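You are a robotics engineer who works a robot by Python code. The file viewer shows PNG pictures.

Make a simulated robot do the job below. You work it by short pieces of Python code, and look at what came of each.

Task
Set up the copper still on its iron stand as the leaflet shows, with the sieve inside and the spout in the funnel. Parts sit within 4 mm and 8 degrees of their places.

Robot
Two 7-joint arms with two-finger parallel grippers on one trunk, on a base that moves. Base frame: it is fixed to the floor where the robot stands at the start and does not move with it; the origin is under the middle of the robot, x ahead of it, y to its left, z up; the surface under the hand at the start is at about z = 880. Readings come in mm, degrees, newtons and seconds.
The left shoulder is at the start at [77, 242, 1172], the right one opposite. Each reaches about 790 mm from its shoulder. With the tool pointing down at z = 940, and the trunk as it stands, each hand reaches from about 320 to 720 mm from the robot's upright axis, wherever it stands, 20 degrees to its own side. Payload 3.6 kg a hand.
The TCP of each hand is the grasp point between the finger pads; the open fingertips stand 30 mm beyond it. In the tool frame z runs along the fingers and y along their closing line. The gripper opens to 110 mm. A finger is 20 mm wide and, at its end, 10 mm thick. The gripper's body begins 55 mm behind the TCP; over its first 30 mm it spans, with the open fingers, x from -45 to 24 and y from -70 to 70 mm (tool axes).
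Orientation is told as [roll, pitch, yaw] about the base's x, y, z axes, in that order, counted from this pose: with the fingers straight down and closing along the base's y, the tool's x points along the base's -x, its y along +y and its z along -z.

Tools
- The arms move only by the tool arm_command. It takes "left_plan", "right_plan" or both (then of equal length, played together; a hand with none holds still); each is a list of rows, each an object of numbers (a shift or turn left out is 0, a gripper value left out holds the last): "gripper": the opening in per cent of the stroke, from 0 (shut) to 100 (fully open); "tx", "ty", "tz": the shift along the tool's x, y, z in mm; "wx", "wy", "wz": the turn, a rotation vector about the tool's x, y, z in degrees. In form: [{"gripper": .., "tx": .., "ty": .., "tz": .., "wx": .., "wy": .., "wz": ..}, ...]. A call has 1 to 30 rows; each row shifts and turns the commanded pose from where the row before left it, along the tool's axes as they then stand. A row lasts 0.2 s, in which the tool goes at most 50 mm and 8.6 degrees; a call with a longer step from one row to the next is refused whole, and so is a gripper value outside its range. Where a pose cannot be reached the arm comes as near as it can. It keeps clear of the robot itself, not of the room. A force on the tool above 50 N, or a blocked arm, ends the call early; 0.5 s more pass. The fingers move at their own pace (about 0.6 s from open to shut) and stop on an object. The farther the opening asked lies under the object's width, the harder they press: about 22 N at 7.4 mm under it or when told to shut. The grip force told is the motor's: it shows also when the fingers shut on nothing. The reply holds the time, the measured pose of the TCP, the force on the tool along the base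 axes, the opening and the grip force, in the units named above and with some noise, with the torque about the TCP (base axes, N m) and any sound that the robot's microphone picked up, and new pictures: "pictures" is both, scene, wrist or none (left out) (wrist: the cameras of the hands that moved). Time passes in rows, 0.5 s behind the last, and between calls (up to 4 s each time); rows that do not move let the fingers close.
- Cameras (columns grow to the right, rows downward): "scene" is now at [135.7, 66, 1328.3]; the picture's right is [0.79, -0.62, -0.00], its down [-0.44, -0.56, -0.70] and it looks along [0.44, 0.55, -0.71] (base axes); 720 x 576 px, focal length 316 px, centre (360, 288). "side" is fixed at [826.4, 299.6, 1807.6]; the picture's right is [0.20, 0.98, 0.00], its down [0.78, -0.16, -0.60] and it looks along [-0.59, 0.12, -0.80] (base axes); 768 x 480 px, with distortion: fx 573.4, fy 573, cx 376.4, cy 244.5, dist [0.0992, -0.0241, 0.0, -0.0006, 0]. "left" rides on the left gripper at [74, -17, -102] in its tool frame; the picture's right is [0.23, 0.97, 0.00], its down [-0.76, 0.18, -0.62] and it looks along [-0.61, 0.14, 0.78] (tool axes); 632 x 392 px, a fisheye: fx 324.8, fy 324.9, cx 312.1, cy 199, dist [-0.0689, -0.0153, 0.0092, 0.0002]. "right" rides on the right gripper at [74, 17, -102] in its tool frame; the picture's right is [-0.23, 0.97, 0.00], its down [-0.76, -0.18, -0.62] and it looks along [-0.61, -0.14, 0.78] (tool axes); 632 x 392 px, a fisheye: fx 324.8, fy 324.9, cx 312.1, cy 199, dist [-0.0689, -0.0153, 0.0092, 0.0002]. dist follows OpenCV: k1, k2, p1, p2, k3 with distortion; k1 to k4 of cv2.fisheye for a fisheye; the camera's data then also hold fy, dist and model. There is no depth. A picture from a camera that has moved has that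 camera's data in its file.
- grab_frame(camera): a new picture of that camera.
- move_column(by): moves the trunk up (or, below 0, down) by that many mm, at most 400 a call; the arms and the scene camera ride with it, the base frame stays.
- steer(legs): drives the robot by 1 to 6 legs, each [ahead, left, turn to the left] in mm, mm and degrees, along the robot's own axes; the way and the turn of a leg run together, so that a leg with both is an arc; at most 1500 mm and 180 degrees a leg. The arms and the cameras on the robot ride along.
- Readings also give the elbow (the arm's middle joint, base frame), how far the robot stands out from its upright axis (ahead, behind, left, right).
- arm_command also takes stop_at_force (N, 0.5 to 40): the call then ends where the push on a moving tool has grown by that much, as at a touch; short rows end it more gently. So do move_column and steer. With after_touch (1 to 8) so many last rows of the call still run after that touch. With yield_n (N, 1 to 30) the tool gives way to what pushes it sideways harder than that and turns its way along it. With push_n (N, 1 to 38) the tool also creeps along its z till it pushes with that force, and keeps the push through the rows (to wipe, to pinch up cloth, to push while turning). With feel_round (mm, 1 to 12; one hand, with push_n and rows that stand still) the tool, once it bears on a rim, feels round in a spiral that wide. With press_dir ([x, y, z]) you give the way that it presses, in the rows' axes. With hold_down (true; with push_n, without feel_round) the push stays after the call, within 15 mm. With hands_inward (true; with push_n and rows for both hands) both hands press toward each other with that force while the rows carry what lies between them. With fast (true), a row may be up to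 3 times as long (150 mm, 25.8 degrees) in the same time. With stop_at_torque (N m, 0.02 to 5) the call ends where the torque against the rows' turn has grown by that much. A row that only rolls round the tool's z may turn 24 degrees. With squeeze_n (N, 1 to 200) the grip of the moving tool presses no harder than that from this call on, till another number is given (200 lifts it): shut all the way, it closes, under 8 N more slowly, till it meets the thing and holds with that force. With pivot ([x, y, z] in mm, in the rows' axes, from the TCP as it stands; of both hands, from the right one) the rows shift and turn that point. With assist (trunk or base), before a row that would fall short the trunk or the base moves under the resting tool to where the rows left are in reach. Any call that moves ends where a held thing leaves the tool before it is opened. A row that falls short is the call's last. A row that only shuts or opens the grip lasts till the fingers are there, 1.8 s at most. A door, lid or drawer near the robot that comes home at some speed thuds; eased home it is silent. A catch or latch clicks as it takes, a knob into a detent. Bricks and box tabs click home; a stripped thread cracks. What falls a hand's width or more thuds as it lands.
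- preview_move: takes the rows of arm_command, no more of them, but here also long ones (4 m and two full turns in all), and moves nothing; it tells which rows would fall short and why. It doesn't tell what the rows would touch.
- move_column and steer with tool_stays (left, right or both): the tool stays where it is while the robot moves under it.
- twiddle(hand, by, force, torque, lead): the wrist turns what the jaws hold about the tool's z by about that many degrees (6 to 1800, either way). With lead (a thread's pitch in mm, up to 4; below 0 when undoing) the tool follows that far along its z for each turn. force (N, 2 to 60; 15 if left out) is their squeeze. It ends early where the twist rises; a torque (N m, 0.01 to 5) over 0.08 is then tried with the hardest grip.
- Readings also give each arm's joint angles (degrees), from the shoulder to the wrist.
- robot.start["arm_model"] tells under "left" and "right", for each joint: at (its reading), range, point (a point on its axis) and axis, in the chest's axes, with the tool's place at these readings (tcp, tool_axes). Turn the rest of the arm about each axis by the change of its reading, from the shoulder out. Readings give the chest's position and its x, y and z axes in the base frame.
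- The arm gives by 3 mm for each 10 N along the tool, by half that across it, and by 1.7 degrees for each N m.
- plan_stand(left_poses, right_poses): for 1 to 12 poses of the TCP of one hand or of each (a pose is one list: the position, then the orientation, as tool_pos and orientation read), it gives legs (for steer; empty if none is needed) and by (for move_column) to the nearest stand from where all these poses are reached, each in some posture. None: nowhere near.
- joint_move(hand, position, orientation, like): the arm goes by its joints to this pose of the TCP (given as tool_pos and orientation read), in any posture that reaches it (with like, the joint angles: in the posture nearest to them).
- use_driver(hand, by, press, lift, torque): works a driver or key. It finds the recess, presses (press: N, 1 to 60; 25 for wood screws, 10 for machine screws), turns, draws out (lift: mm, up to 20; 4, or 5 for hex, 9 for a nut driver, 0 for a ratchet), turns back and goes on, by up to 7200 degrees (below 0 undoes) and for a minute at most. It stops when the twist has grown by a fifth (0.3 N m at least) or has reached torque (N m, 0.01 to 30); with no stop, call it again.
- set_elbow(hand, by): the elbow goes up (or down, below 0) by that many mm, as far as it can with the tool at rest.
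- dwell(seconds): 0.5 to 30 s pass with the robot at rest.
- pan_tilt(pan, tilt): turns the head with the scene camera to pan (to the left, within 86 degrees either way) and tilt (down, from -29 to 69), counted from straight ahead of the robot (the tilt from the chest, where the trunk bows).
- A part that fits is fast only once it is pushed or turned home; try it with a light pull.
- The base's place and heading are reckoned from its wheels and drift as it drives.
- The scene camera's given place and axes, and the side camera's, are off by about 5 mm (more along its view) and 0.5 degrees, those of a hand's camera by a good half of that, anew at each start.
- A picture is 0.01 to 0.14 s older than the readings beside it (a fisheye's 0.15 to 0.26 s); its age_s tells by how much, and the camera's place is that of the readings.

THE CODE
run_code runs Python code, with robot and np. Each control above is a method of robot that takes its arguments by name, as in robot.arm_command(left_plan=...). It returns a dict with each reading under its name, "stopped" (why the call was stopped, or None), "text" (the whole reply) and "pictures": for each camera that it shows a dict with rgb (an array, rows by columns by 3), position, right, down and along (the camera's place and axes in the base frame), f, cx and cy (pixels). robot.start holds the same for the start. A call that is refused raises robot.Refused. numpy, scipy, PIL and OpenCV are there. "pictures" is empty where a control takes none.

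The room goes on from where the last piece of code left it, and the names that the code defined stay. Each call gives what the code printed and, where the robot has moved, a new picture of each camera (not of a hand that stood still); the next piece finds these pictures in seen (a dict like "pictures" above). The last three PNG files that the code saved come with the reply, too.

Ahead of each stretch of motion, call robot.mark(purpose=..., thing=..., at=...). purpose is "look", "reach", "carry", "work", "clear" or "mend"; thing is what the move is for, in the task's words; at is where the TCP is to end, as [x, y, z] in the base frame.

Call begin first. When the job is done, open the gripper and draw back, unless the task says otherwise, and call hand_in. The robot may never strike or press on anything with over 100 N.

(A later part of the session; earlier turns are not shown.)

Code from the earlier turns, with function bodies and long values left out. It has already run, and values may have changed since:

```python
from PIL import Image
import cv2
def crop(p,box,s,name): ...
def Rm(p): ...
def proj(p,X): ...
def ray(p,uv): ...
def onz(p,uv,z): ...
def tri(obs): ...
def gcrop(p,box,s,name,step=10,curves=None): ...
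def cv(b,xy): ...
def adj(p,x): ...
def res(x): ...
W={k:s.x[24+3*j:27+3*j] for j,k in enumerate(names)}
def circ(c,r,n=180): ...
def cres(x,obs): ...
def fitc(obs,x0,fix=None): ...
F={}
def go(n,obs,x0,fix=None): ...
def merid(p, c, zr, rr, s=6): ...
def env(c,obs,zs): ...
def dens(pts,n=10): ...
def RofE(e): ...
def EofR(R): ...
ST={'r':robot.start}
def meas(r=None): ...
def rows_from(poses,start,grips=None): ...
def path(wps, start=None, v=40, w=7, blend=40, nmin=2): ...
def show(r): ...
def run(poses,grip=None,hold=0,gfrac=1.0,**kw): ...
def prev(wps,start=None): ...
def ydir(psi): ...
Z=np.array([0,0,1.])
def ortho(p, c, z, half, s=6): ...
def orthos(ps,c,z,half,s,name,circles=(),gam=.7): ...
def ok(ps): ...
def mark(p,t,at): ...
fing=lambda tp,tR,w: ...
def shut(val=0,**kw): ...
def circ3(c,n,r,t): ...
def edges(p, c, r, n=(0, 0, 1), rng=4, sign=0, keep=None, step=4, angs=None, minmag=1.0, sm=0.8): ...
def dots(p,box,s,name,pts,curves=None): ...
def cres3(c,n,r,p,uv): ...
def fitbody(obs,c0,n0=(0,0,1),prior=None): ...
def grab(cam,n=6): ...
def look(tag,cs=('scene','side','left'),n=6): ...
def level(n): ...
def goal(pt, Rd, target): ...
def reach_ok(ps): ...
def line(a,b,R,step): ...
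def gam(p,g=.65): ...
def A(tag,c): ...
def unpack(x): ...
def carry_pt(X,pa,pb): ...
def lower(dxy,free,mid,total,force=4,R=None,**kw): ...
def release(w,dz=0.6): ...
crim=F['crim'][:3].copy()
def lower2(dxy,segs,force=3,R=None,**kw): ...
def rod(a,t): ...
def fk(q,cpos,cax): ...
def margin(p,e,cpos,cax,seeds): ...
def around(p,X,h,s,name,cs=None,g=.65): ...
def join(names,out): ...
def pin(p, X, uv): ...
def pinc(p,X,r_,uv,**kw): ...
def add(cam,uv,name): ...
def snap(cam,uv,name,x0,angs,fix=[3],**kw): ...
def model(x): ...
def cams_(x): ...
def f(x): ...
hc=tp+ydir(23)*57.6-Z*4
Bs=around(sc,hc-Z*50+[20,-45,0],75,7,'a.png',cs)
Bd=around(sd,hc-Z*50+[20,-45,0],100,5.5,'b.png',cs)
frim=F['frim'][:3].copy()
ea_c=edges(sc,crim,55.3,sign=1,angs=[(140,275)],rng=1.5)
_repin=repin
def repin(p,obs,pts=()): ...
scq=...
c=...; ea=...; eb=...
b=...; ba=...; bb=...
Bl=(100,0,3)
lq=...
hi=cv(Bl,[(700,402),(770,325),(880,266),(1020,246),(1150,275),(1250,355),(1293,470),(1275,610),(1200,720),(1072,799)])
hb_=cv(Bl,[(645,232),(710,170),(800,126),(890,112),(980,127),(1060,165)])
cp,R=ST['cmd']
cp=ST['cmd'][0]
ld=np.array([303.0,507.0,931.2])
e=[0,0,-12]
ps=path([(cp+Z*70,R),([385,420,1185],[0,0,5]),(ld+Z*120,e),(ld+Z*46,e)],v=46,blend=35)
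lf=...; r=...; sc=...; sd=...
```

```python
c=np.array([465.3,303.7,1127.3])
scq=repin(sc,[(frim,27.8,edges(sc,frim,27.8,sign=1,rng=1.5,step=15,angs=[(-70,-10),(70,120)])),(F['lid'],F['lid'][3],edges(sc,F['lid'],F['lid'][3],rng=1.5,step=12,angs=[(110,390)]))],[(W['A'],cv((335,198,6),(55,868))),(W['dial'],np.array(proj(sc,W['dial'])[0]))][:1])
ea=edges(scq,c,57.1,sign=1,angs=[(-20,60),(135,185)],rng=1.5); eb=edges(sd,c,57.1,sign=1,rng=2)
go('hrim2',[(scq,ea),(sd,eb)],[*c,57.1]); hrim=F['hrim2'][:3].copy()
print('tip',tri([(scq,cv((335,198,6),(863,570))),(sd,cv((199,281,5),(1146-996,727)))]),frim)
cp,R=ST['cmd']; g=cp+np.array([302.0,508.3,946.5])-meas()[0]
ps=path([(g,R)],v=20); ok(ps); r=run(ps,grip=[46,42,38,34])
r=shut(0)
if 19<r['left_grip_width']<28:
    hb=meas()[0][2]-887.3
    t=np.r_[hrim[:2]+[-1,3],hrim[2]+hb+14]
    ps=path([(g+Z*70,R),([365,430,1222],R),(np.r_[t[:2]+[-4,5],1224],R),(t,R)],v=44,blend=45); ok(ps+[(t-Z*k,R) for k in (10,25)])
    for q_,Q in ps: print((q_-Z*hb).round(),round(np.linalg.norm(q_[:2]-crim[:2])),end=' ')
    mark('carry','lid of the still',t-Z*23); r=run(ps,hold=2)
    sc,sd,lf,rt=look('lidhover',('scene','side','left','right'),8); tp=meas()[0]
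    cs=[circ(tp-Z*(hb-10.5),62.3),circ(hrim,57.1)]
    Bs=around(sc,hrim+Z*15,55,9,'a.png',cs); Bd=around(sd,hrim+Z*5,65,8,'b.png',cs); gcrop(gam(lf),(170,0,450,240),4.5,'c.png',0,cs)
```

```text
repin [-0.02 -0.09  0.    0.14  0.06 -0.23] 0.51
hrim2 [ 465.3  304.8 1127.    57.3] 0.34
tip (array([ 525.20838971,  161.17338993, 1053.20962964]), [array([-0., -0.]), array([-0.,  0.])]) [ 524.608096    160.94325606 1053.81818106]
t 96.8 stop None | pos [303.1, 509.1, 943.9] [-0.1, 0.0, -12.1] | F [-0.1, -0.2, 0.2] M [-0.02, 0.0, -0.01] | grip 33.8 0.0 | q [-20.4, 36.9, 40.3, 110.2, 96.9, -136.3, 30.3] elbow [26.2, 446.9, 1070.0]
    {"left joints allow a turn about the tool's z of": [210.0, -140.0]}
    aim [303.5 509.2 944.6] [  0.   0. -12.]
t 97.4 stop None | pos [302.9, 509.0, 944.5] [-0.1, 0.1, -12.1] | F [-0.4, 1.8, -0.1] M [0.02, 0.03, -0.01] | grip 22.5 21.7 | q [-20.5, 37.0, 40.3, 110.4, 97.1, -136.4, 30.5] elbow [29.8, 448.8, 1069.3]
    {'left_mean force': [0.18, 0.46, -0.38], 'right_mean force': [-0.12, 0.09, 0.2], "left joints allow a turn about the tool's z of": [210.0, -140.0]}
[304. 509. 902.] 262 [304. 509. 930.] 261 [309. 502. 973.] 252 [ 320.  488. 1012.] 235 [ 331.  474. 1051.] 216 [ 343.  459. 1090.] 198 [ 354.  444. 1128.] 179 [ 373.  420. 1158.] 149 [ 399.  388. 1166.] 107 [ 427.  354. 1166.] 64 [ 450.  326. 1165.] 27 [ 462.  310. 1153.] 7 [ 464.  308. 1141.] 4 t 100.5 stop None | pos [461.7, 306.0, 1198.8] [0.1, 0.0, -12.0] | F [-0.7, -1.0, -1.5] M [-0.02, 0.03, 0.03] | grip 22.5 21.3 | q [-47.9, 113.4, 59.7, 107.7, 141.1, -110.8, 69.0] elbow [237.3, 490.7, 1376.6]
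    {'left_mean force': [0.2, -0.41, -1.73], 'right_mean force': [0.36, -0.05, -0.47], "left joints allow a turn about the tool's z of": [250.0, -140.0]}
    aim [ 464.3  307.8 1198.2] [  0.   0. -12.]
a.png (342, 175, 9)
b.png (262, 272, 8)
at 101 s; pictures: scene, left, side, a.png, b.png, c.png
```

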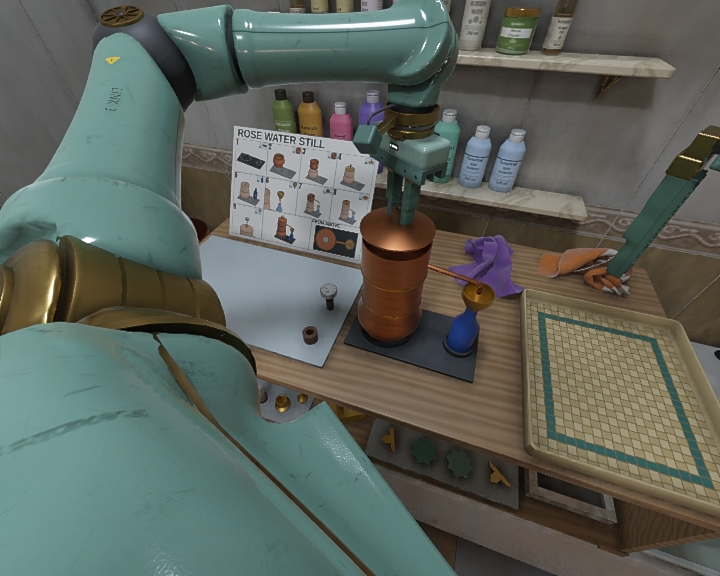

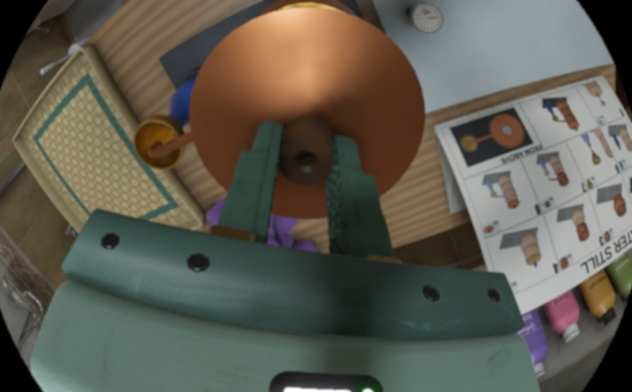

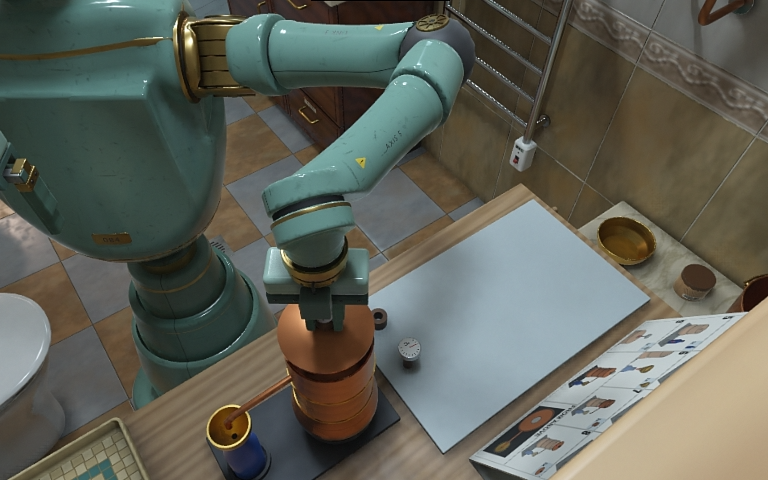

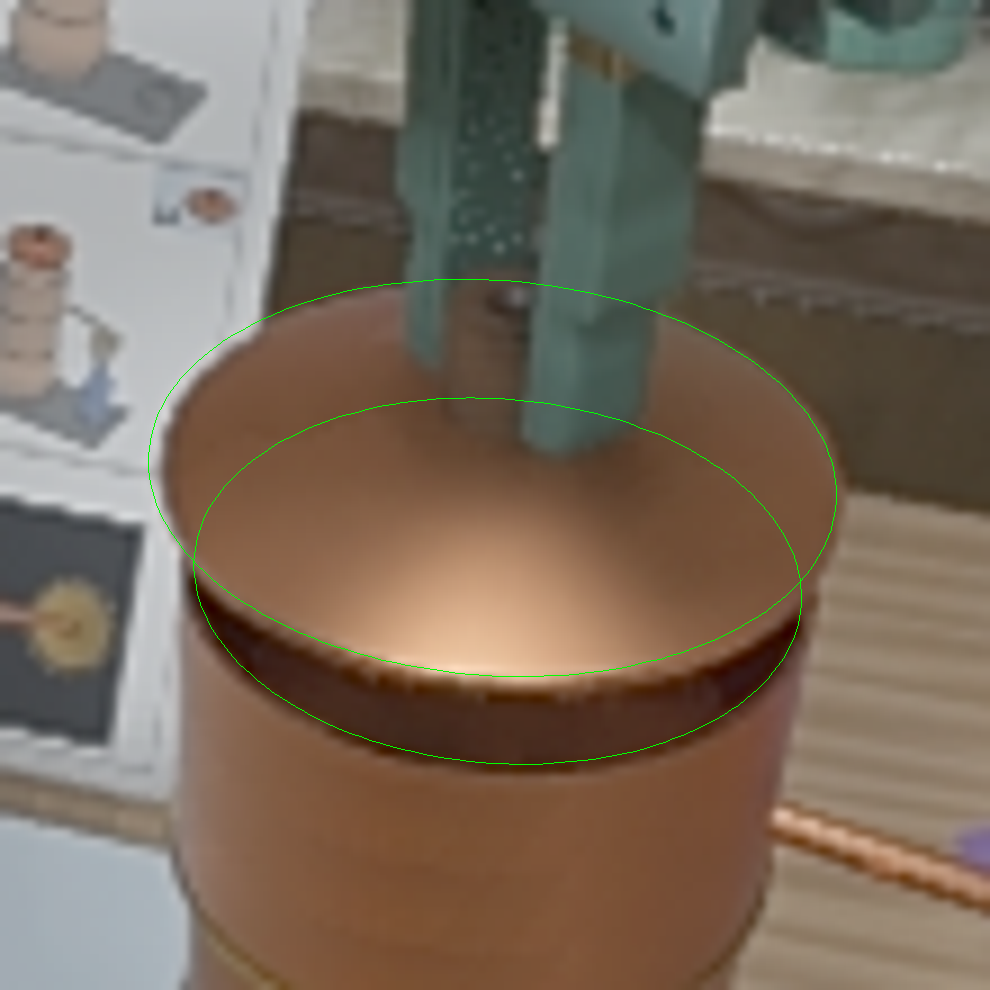

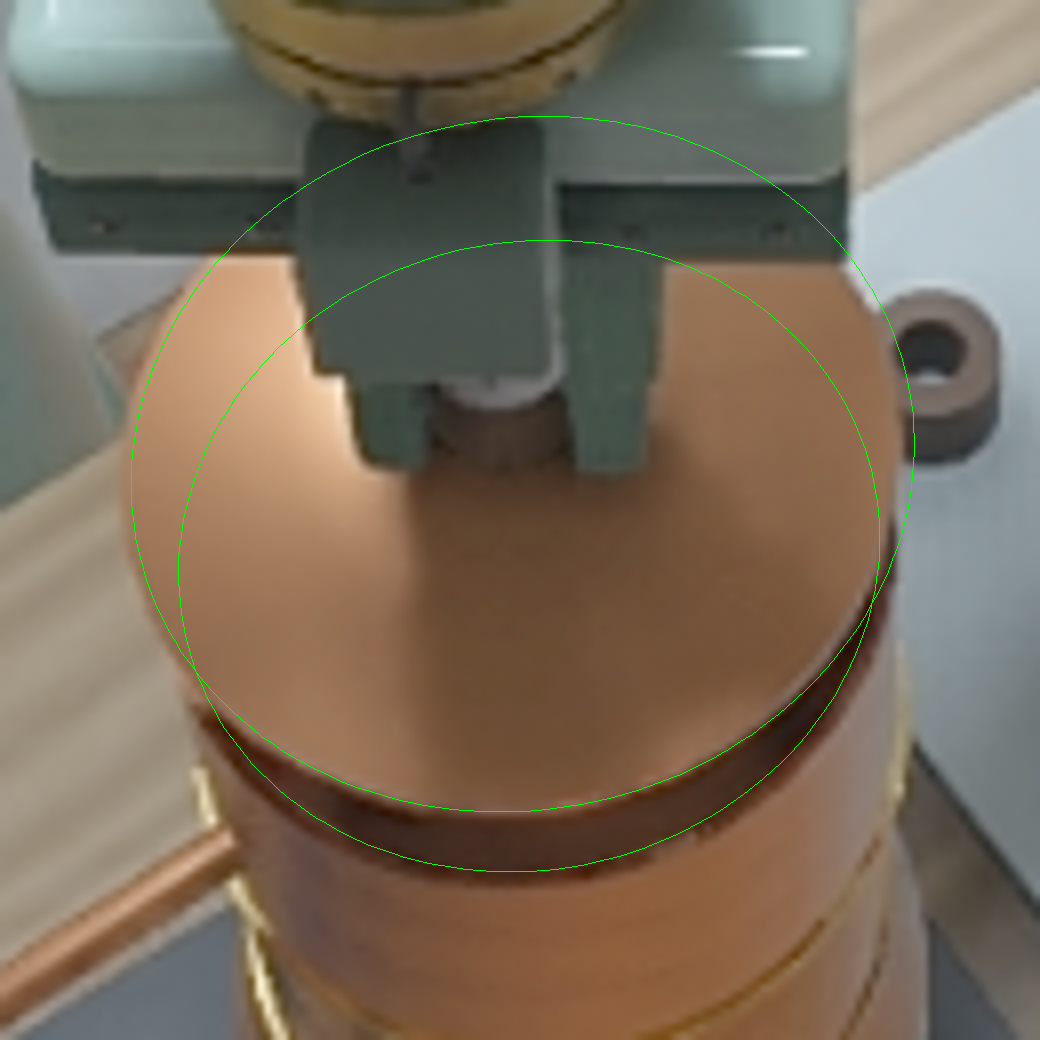

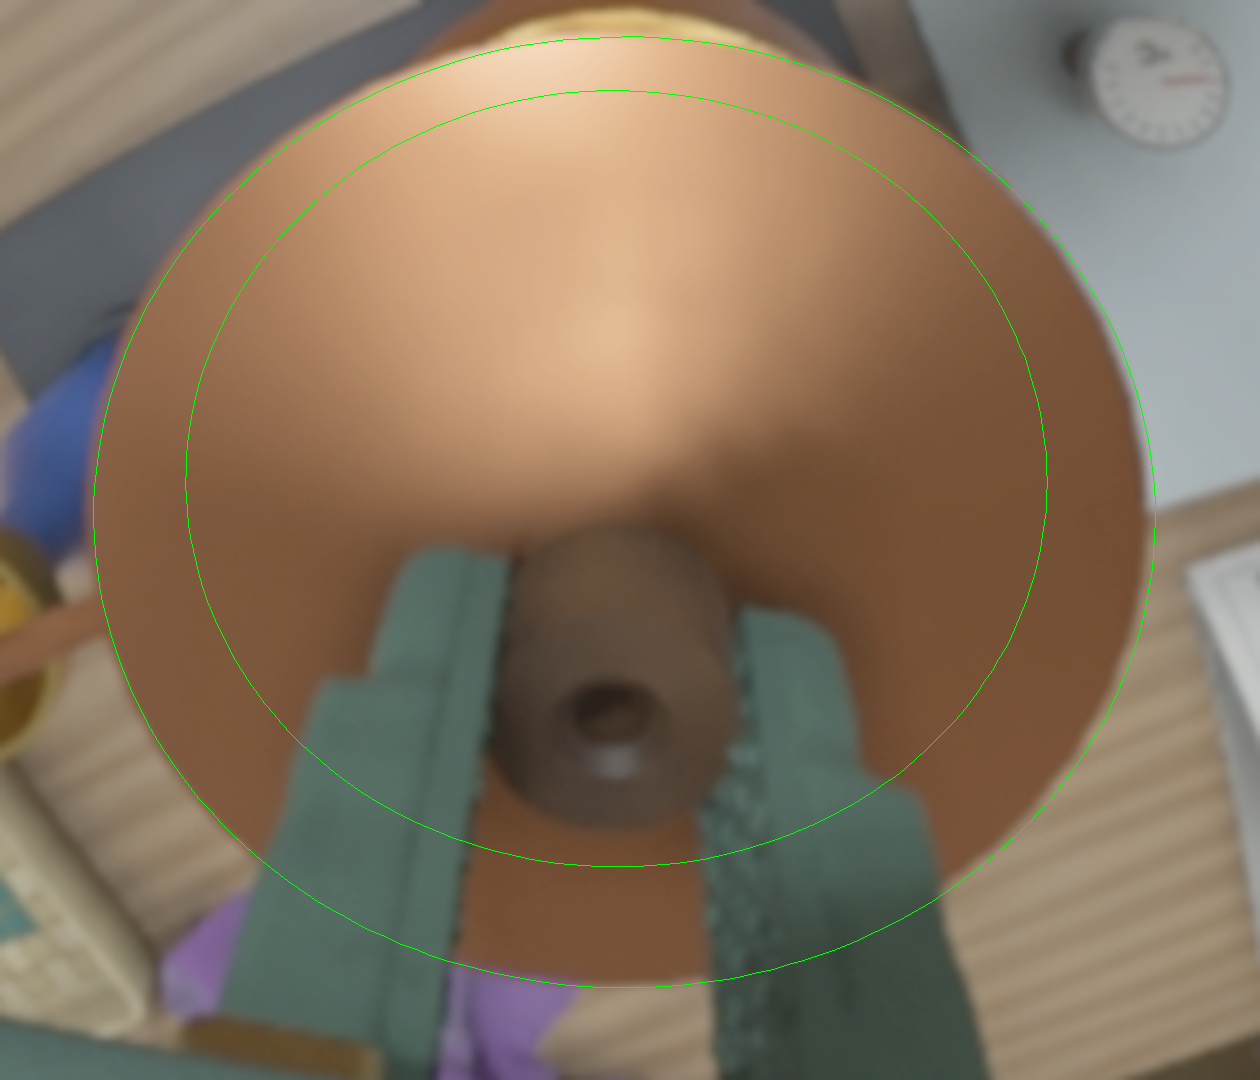

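```python
def reg(pref,pnew,boxes):
    # reuse the fitted pose of an earlier picture from the same stand, shifted by the measured picture offset
    a=cv2.cvtColor(pref['rgb'],cv2.COLOR_RGB2GRAY); b=cv2.cvtColor(pnew['rgb'],cv2.COLOR_RGB2GRAY); m=np.zeros_like(a)
    for x0,y0,x1,y1 in boxes: m[y0:y1,x0:x1]=255
    p0=cv2.goodFeaturesToTrack(a,80,.02,4,mask=m); p1,st,_=cv2.calcOpticalFlowPyrLK(a,b,p0,None,winSize=(11,11),maxLevel=1)
    d=np.median((p1-p0)[st[:,0]==1,0],0); print('reg',d.round(2)); q=dict(pref); q['rgb']=pnew['rgb']; q['cx']+=d[0]; q['cy']+=d[1]; return q
SCREF=scq; BOX=[(450,235,520,360),(300,215,355,258),(455,125,530,190)]
scq=reg(SCREF,sc,BOX)
c=tp-Z*(hb-10.5)+[0,-1.7,-1]
for it in range(2):
    ea=np.vstack([edges(scq,c,62.3,sign=-1,angs=[(160,265)],rng=2),edges(scq,c,62.3,rng=2,angs=[(60,135),(-50,-5)])]); eb=edges(sd,c,62.3,rng=2,angs=[(-125,-80),(-55,55),(75,110)])
    go('lidh',[(scq,ea),(sd,eb)],[*c,62.3]); c=F['lidh'][:3]
dots(gam(scq),(Bs[0],Bs[1],Bs[0]+110,Bs[1]+110),7,'t0.png',[ea]); dots(gam(sd),(Bd[0],Bd[1],Bd[0]+130,Bd[1]+130),6,'t1.png',[eb]); join(['t0.png','t1.png'],'a.png')
import os
for n_ in ('t0.png','t1.png'): os.remove(n_)
print(hrim-c)
```

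```text
reg [ 0.1  -0.06]
lidh [ 462.2  304.4 1152.9   62.5] 0.45
lidh [ 462.2  304.4 1152.9   62.5] 0.44
[  3.11053755   0.41900468 -25.92585709]
at 101 s; pictures: a.png
```

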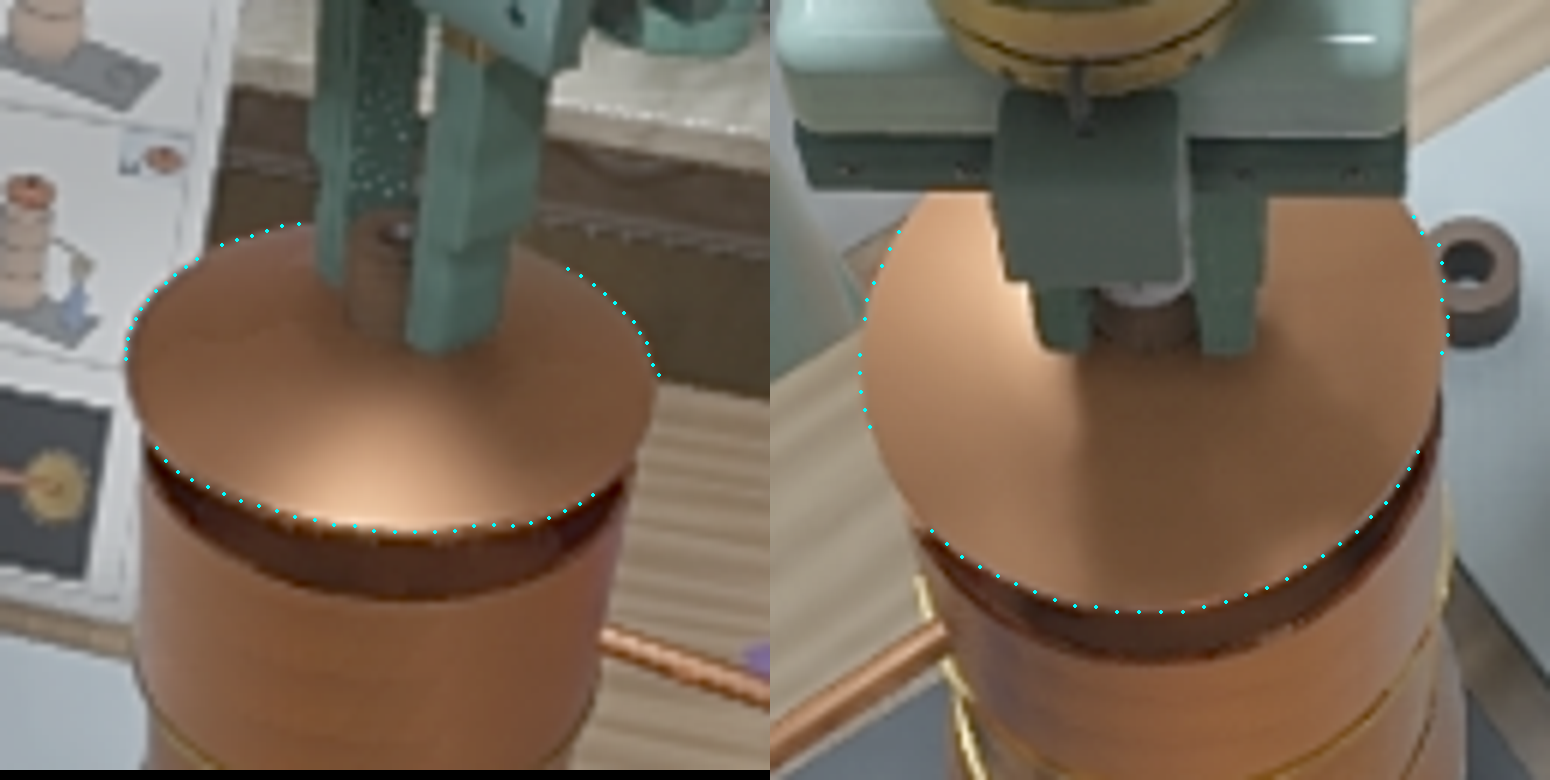

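```python
r=lower2([3.0,0.4],[(7,3.6),(11,4),(21,2.6),(31,1.7)],3.5)
```

```text
t 103.4 stop stopped in row 12 (left hand): the force on the tool changed by as much as was asked; the commanded pose now lies on the row's line, as far along as the tool got | pos [466.0, 306.9, 1175.7] [0.1, 0.0, -12.0] | F [-0.1, -0.5, 0.3] M [-0.02, 0.01, -0.01] | grip 22.5 22.6 | q [-48.8, 113.6, 56.4, 107.8, 137.1, -105.4, 65.9] elbow [243.0, 491.0, 1372.2]
    {"left joints allow a turn about the tool's z of": [240.0, -140.0], 'stopped in row 12 (left hand)': "the force on the tool changed by as much as was asked; the commanded pose now lies on the row's line, as far along as the tool got"}
    aim [ 467.3  308.2 1167.2] [  0.   0. -12.]
sank 23.1
at 103 s; pictures: scene, left, side
```

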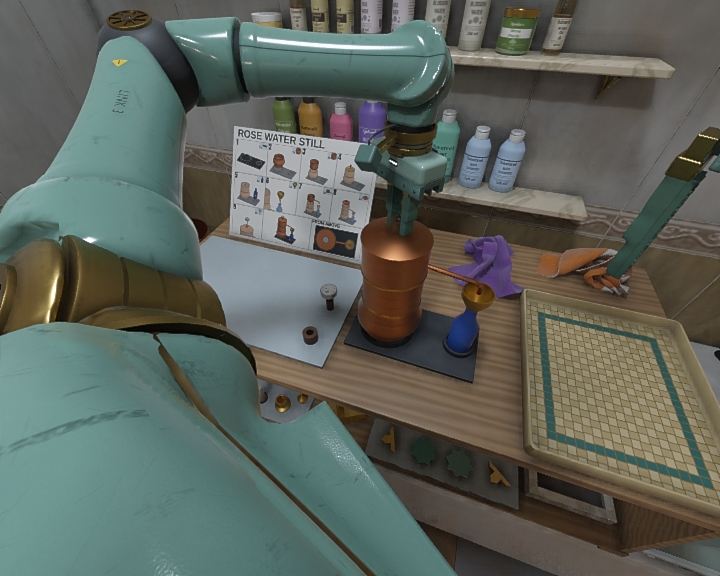

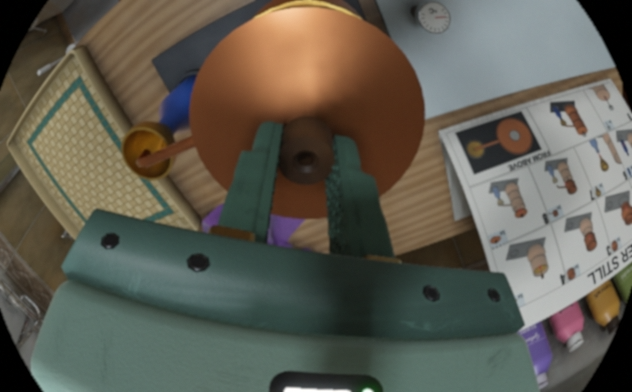

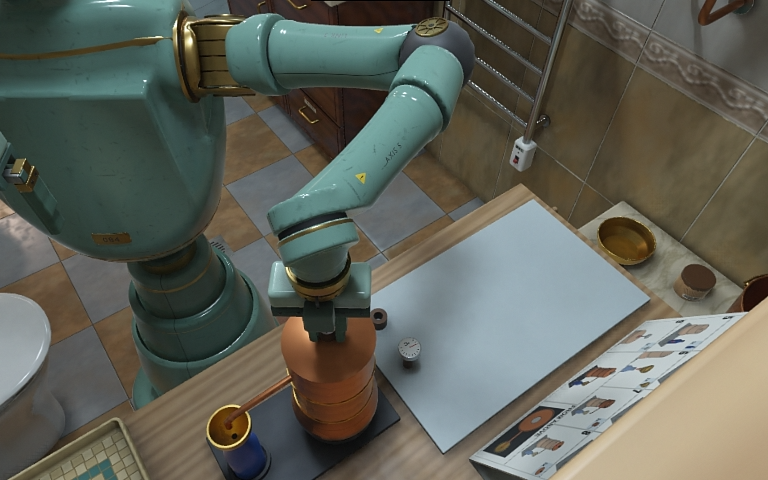

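```python
def clearance(q,Q,w=60):
    pts=[[x,y,z] for x in np.linspace(-48,30,8) for y in np.linspace(-74,74,9) for z in (-55,-85,-115)]
    pts+=[[x,s*(w/2+16),z] for x in (-10,10) for s in (1,-1,0) for z in (30,0,-30)]+[[x,y,z] for x in (50,100) for y in (-42,8) for z in (-78,-125)]
    pts+=[[55*np.cos(a),55*np.sin(a),z] for a in np.linspace(0,6.28,12) for z in (-130,-170,-210)]
    X=np.array(pts)@Q.T+q; rr=np.linalg.norm(X[:,:2]-hrim[:2],axis=1)
    d=lambda R_,zt:np.hypot(np.maximum(rr-R_,0),np.maximum(X[:,2]-zt,0))
    return min(d(63,1132).min(),d(35,1142).min(),d(12,1164).min(),d(69,965).min())
cp,R=ST['cmd']; mark('clear','lid of the still',cp+Z*45)
r=release(42,0.2)
look('lidrel',('left',)); LIDT=meas()
ST['cmd']=(meas()[0],R); cp=ST['cmd'][0]
th=np.array([411.3,435.3,950.8]); e=[0,0,-54]
ps=path([(cp+Z*52,R),([408,443,1205],[0,0,-36]),([409,441,1090],e),(th+Z*46,e)],v=42,w=8,blend=32); ok(ps+[(th+Z*12,RofE(e))])
for q_,Q in ps: print(q_.round(),round(clearance(q_,Q)),end=' ')
if r['left_grip_width']>35:
    mark('reach','thermometer',th+Z*12)
    r=run(ps,grip=[None]*4+[60],hold=2)
    sc,sd,lf=look('thpre')
    orthos([sd,lf],th,th[2],30,10,'a.png',[(th,18.5)])
    Bs=around(sc,hrim+Z*5,50,9,'b.png'); Bd=around(sd,hrim+Z*5,60,8,'c.png')
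```

```text
t 104.3 stop None | pos [465.2, 308.3, 1174.3] [0.1, 0.0, -12.0] | F [1.1, -0.5, -0.1] M [-0.03, -0.04, 0.0] | grip 41.6 0.1 | q [-48.9, 113.5, 56.4, 107.9, 136.9, -105.3, 65.9] elbow [239.1, 490.7, 1375.8]
    {'left_mean force': [-0.02, -0.27, 0.39], 'right_mean force': [0.37, -0.1, 0.27], "left joints allow a turn about the tool's z of": [240.0, -140.0]}
    aim [ 467.3  308.2 1174.9] [  0.   0. -12.]
[ 465.  308. 1188.] 0 [ 464.  311. 1214.] 20 [ 450.  345. 1220.] 28 [ 434.  381. 1215.] 45 [ 419.  418. 1209.] 55 [ 409.  441. 1184.] 64 [ 409.  442. 1145.] 65 [ 409.  441. 1105.] 42 [ 410.  439. 1065.] 31 [ 410.  437. 1031.] 29 [ 411.  436. 1008.] 25 [411. 435. 997.] 23 t 107.2 stop None | pos [410.8, 433.8, 997.7] [0.0, 0.1, -54.1] | F [0.1, 0.2, 0.9] M [-0.03, -0.01, -0.01] | grip 59.8 0.1 | q [-46.5, 94.3, 27.5, 106.7, 108.6, -79.7, -3.2] elbow [165.8, 534.2, 1302.0]
    {'left_mean force': [0.32, -0.28, -0.27], 'right_mean force': [-0.1, -0.16, -0.21], "left joints allow a turn about the tool's z of": [170.0, -230.0]}
    aim [411.3 435.3 996.8] [  0.   0. -54.]
b.png (346, 185, 9)
c.png (267, 277, 8)
at 107 s; pictures: scene, left, side, a.png, b.png, c.png
```

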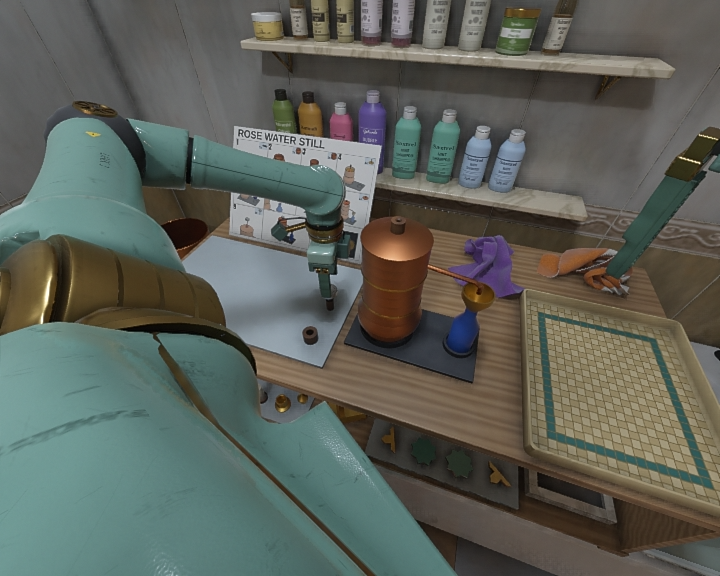

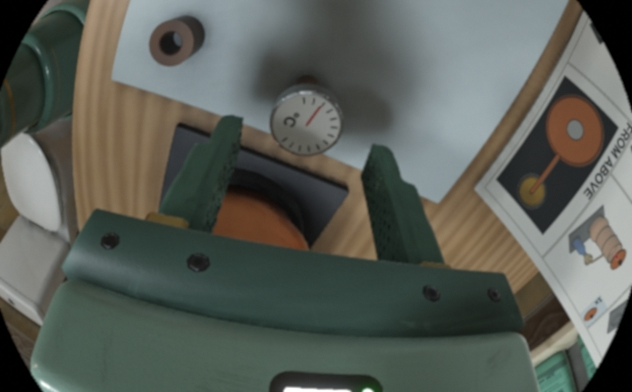

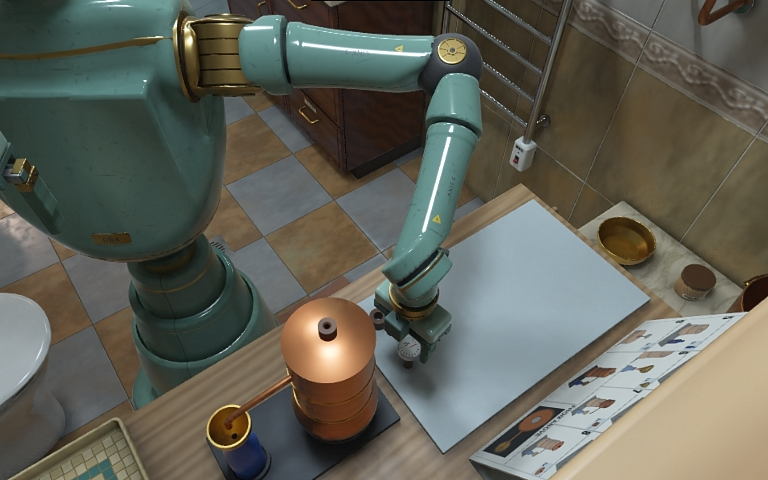

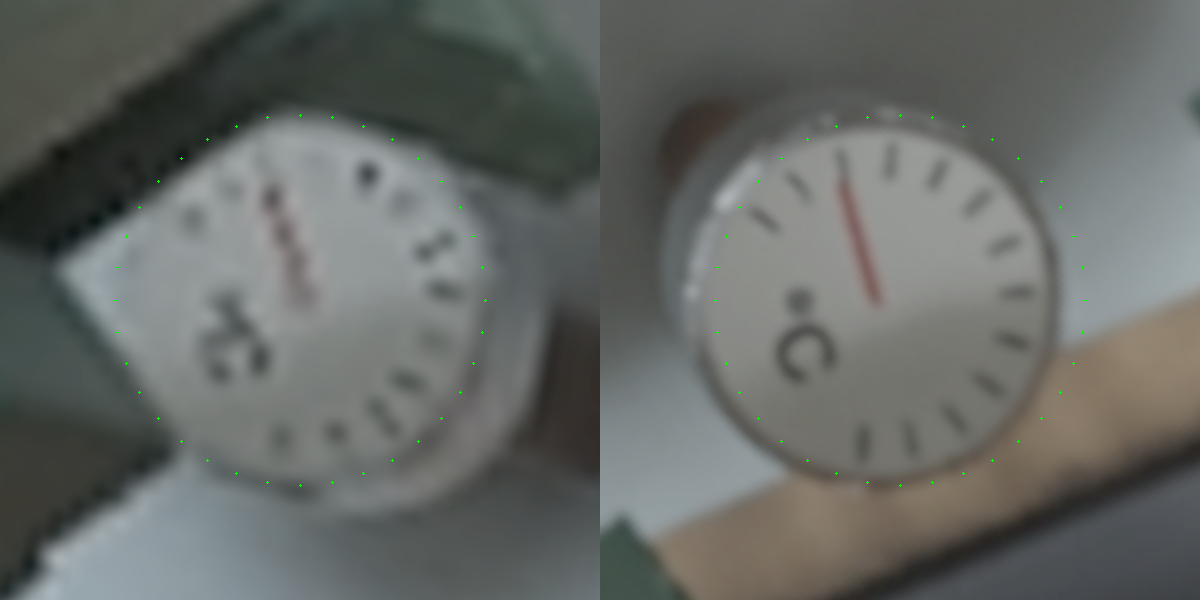

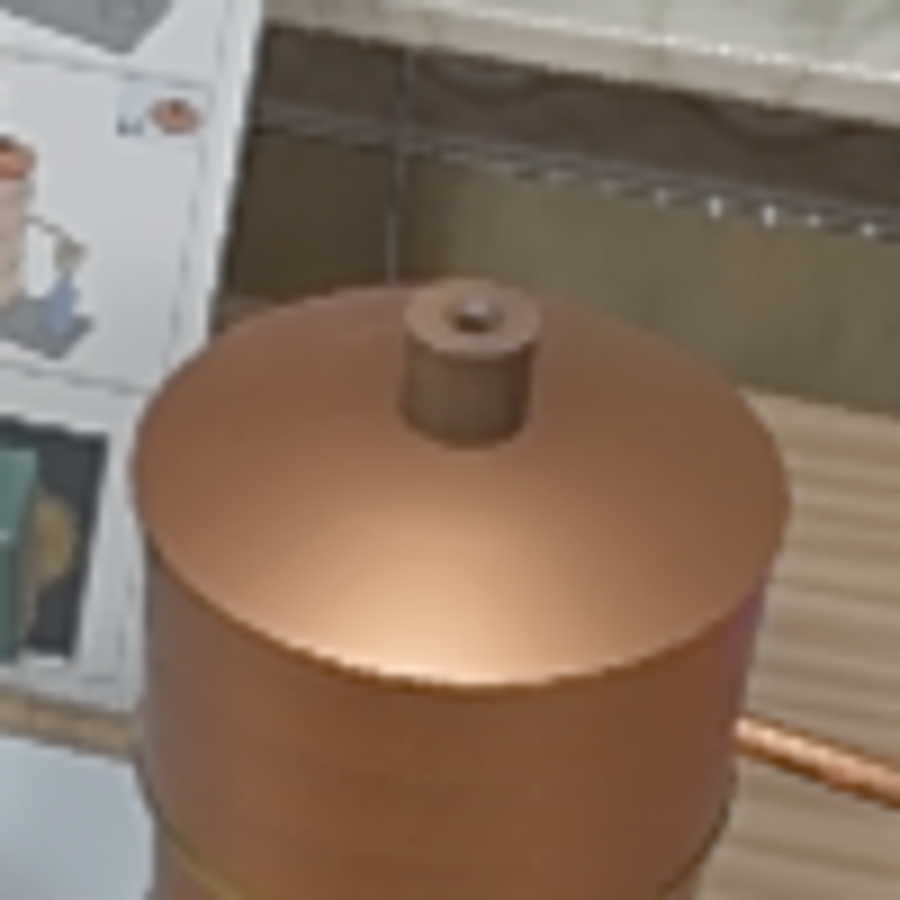

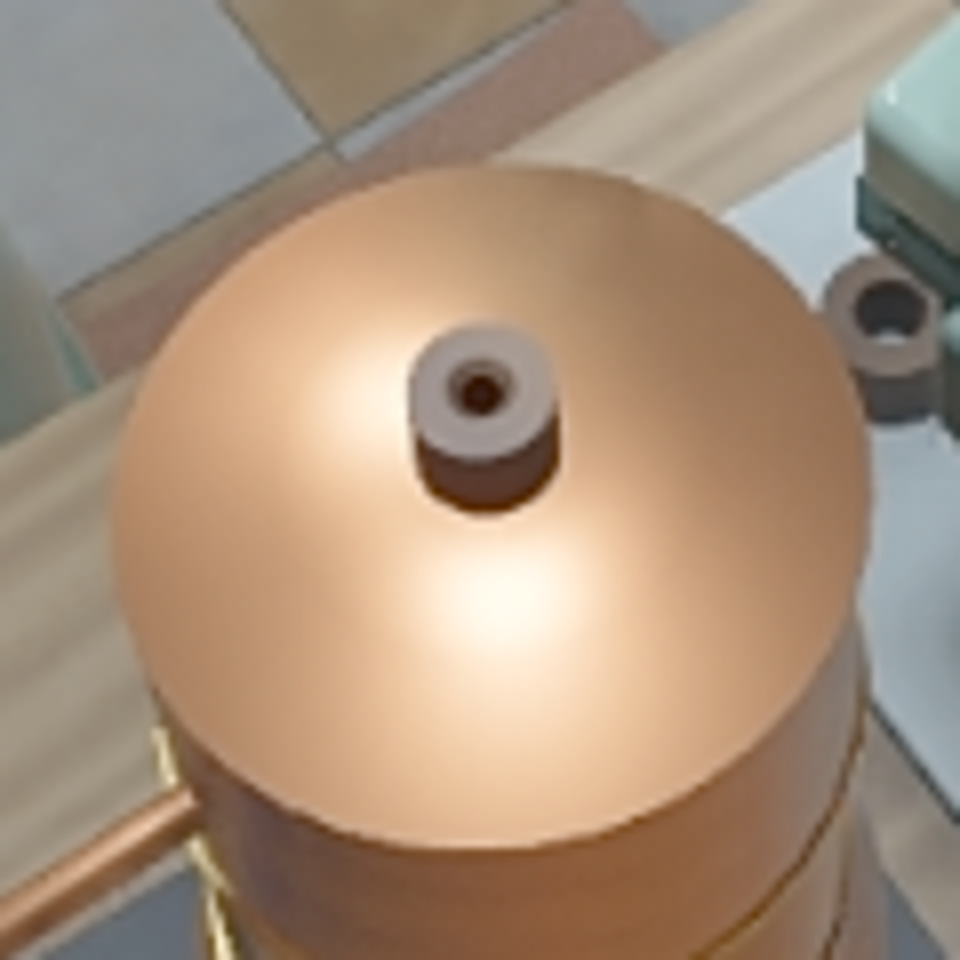

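```python
scq=reg(SCREF,sc,[(450,235,520,360),(455,125,530,190)]); SC2=scq; SD2=sd
hole,er=tri([(scq,cv(Bs,(472,317))),(sd,cv(Bd,(482,388)))]); print('hole',hole,er)
c=hrim+Z*2; go('lid2',[(scq,edges(scq,c,62.4,rng=1.5,angs=[(65,135),(-60,0)])),(sd,edges(sd,c,62.4,rng=1.5))],[*c,62.4])
cp,R=ST['cmd']; g=cp+np.array([409.9,435.3,960.5])-meas()[0]
print(clearance(g,R,48))
ps=path([(g,R)],v=20); ok(ps); r=run(ps,grip=[60,56,52,47])
r=shut(0,squeeze_n=16)
if 32<r['left_grip_width']<41:
    hb=meas()[0][2]-888
    t=np.r_[hole[:2]+[0.5,2],hole[2]+hb+11]
    ps=path([(g+Z*58,R)],v=26)[:-1]
    ps2=path([(np.r_[g[:2]+[0,0],1235],R),(np.r_[t[:2]+[-8,22],t[2]+14],R),(t,R)],start=ps[-1],v=42,blend=40); ps+=ps2
    ok(ps+[(t-Z*k,R) for k in (20,40,60)])
    for q_,Q in ps: print((q_-Z*hb).round(),round(np.linalg.norm(q_[:2]-hole[:2])),end=' ')
    mark('carry','thermometer',t-Z*58); r=run(ps,hold=2)
    sc,sd,lf,rt=look('thhover',('scene','side','left','right'),8); tp=meas()[0]
    scq=reg(SCREF,sc,BOX)
    Bs=around(scq,hole+Z*30,38,10,'t0.png'); Bd=around(sd,hole+Z*30,38,10,'t1.png'); join(['t0.png','t1.png'],'a.png')
    Br=around(rt,hole+Z*30,38,10,'b.png'); Bl=around(lf,hole+Z*40,70,7,'c.png'); Image.open('a.png').save('a.png')
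```

```text
reg [-0.02  0.14]
hole [ 465.31586917  305.91383051 1164.33008764] [array([0., 0.]), array([ 0., -0.])]
lid2 [ 465.5  305.4 1131.1   61.9] 0.29
25.103692007546968
t 108.7 stop None | pos [410.4, 436.5, 959.6] [-0.1, 0.1, -54.1] | F [0.6, 0.6, 0.1] M [-0.02, 0.02, -0.01] | grip 46.6 0.1 | q [-52.9, 100.7, 23.0, 103.2, 105.9, -65.3, -7.5] elbow [187.7, 525.8, 1314.2]
    {"left joints allow a turn about the tool's z of": [160.0, -230.0]}
    aim [410.4 436.8 959.6] [  0.   0. -54.]
t 109.8 stop None | pos [410.2, 436.6, 960.4] [0.2, 0.3, -54.0] | F [1.3, 0.2, 1.0] M [0.05, -0.03, 0.0] | grip 36.5 13.5 | q [-52.9, 100.8, 22.9, 103.5, 105.2, -65.1, -6.9] elbow [190.6, 523.5, 1314.6]
    {'left_mean force': [0.14, 0.14, 0.64], 'right_mean force': [0.03, 0.23, -0.2], "left joints allow a turn about the tool's z of": [160.0, -230.0]}
[410. 437. 894.] 142 [410. 437. 909.] 142 [410. 437. 927.] 142 [410. 437. 939.] 142 [410. 437. 953.] 142 [410. 437. 980.] 142 [ 410.  437. 1021.] 142 [ 410.  437. 1062.] 142 [ 410.  437. 1103.] 142 [ 412.  434. 1144.] 138 [ 424.  407. 1170.] 109 [ 440.  370. 1179.] 69 [ 454.  338. 1185.] 34 [ 462.  317. 1181.] 12 [ 466.  308. 1175.] 2 t 113.4 stop None | pos [464.9, 306.5, 1247.4] [0.1, 0.1, -54.1] | F [-0.9, -0.5, -0.2] M [0.02, 0.01, -0.02] | grip 36.5 13.1 | q [-33.6, 119.4, 47.8, 103.0, 149.5, -110.6, 23.1] elbow [231.7, 476.5, 1422.0]
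    {'left_mean force': [0.47, -0.65, -0.45], 'right_mean force': [0.05, -0.02, 0.28], "left joints allow a turn about the tool's z of": [210.0, -180.0]}
    aim [ 465.8  307.9 1247.7] [  0.   0. -54.]
reg [-0.12  0.29]
t0.png (361, 165, 10)
t1.png (287, 274, 10)
b.png (569, 86, 10)
c.png (238, 61, 7)
at 113 s; pictures: scene, left, side, b.png, c.png, a.png
```

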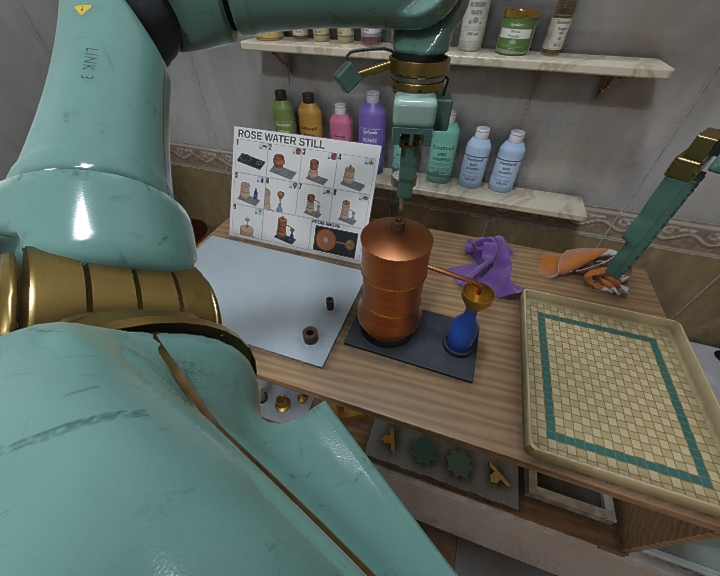

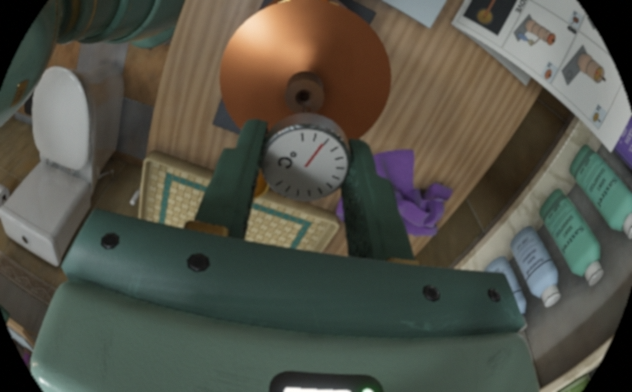

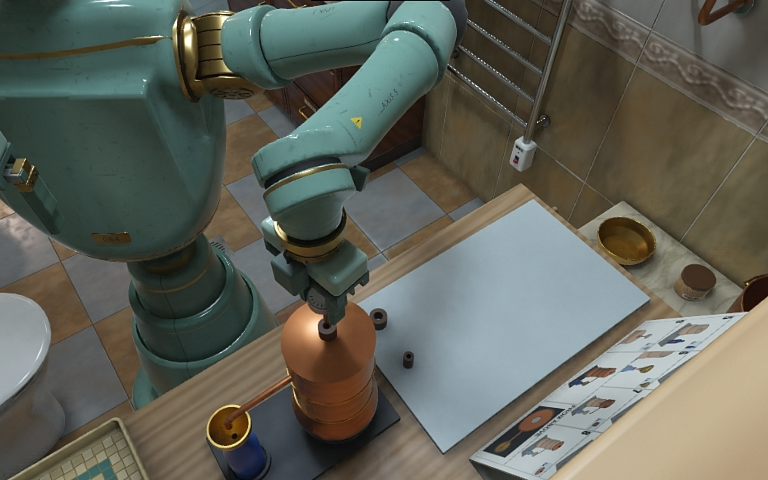

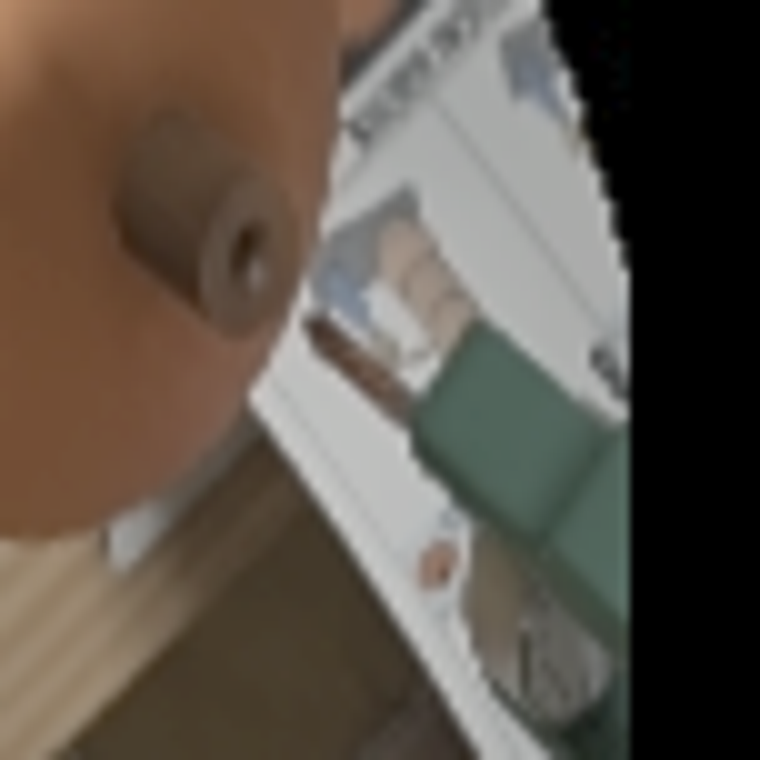

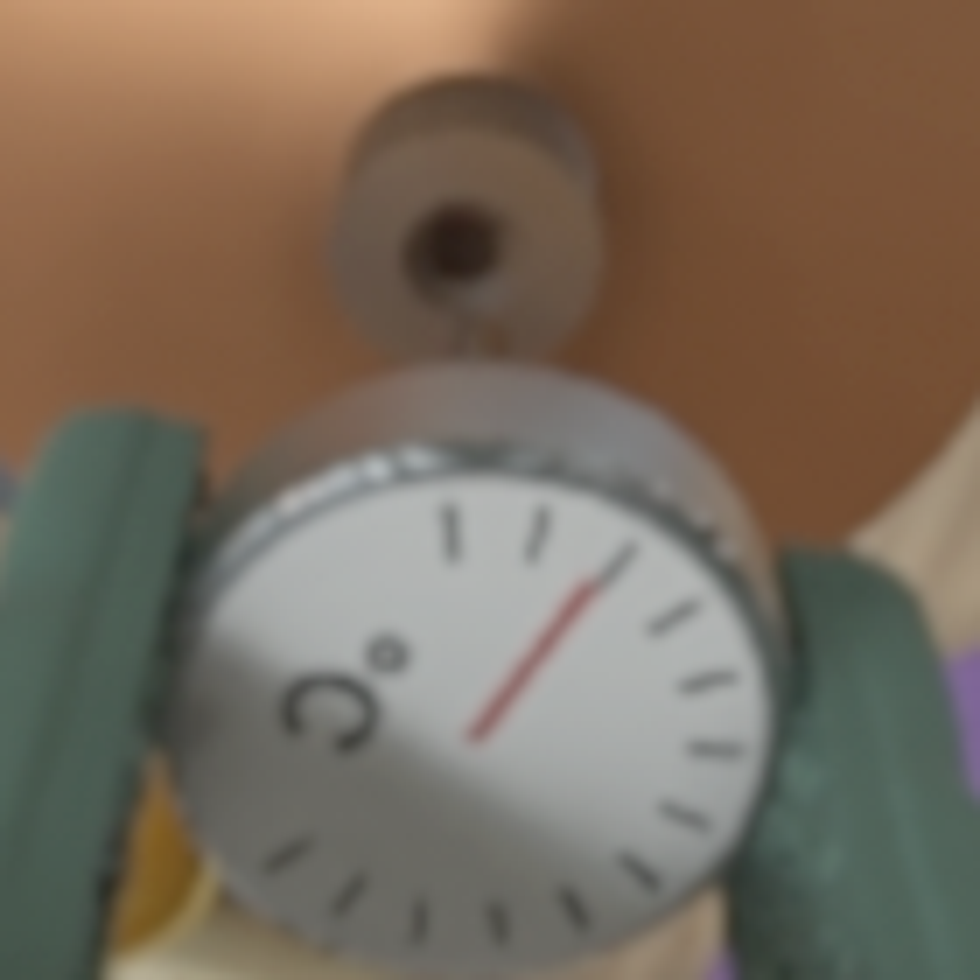

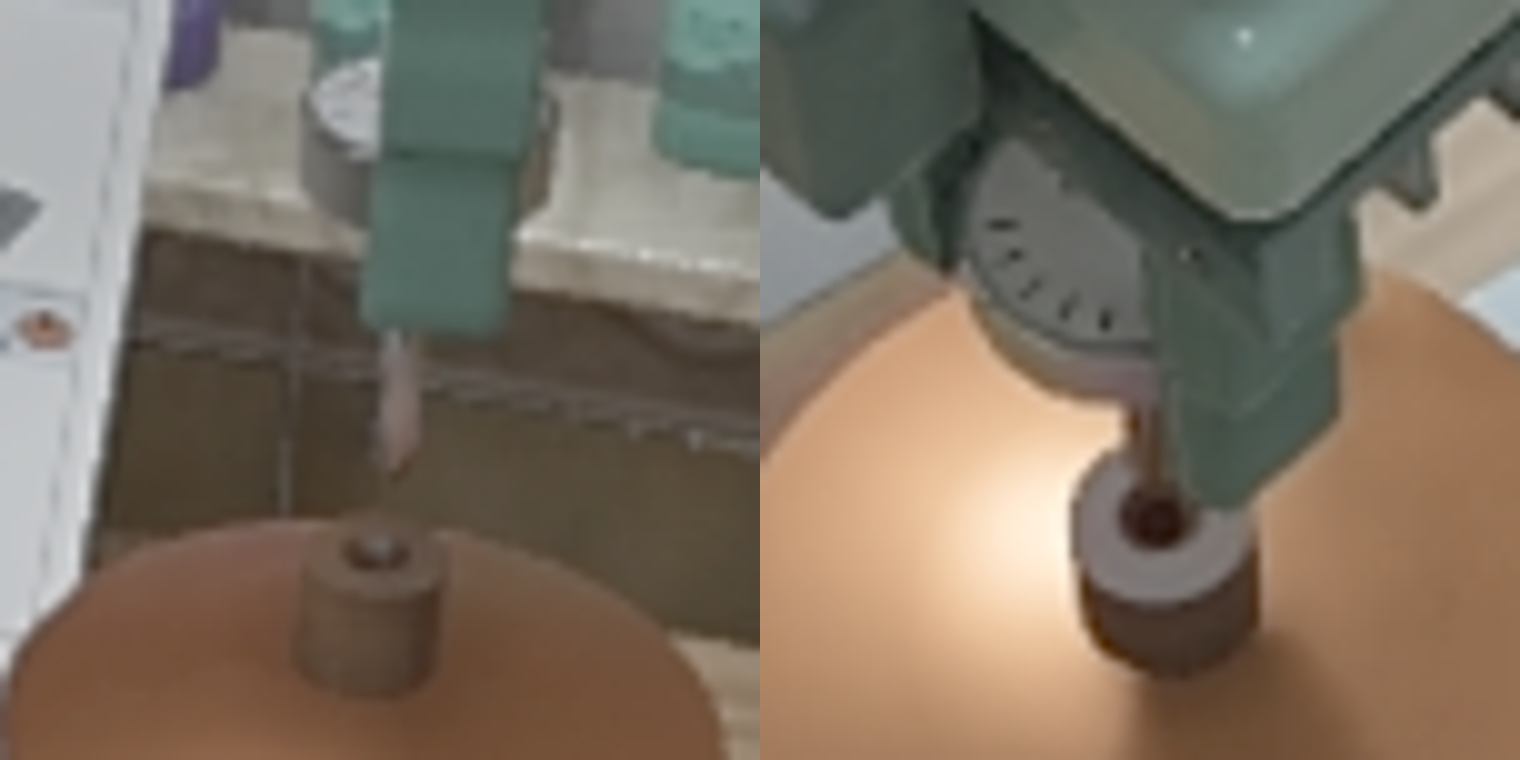

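```python
Cs=[pin(scq,hole,cv(Bs,(376,553))),pin(sd,hole,cv(Bd,(400,517))),pin(rt,hole,cv(Br,(248,257))),pin(lf,hole,cv(Bl,(465,259)))]
uv=[cv(Bs,(393,468)),cv(Bd,(392,466)),cv(Br,(318,330)),cv(Bl,(480,338))]
X,er=tri(list(zip(Cs,uv))); print((X-hole).round(2),er)
X2,er=tri([(Cs[i],uv[i]) for i in (0,2,3)]); print((X2-hole).round(2),er)
X3,er=tri([(Cs[0],cv(Bs,(430,113))),(Cs[3],cv(Bl,(475,740)))]); print('dial',(X3-hole).round(2),er)
```

```text
pin shift [-0.3  0.2 -0.1]
  pin shift [-0.2  0.4  0.1]
  pin shift [1.2 0.9 1.9]
  pin shift [4.4 0.2 1.2]
[ 1.8  -0.   15.53] [array([-0.1, -0.3]), array([0.2, 0.2]), array([-0.2, -0.3]), array([-0.5,  0.3])]
[ 2.09  0.19 15.22] [array([-0.1, -0.3]), array([-0.2, -0.3]), array([0.1, 0.3])]
dial [ 2.46  0.18 74.07] [array([ 0.3, -0.2]), array([-0.1, -1.4])]
at 113 s; pictures: none, as the robot has not moved
```

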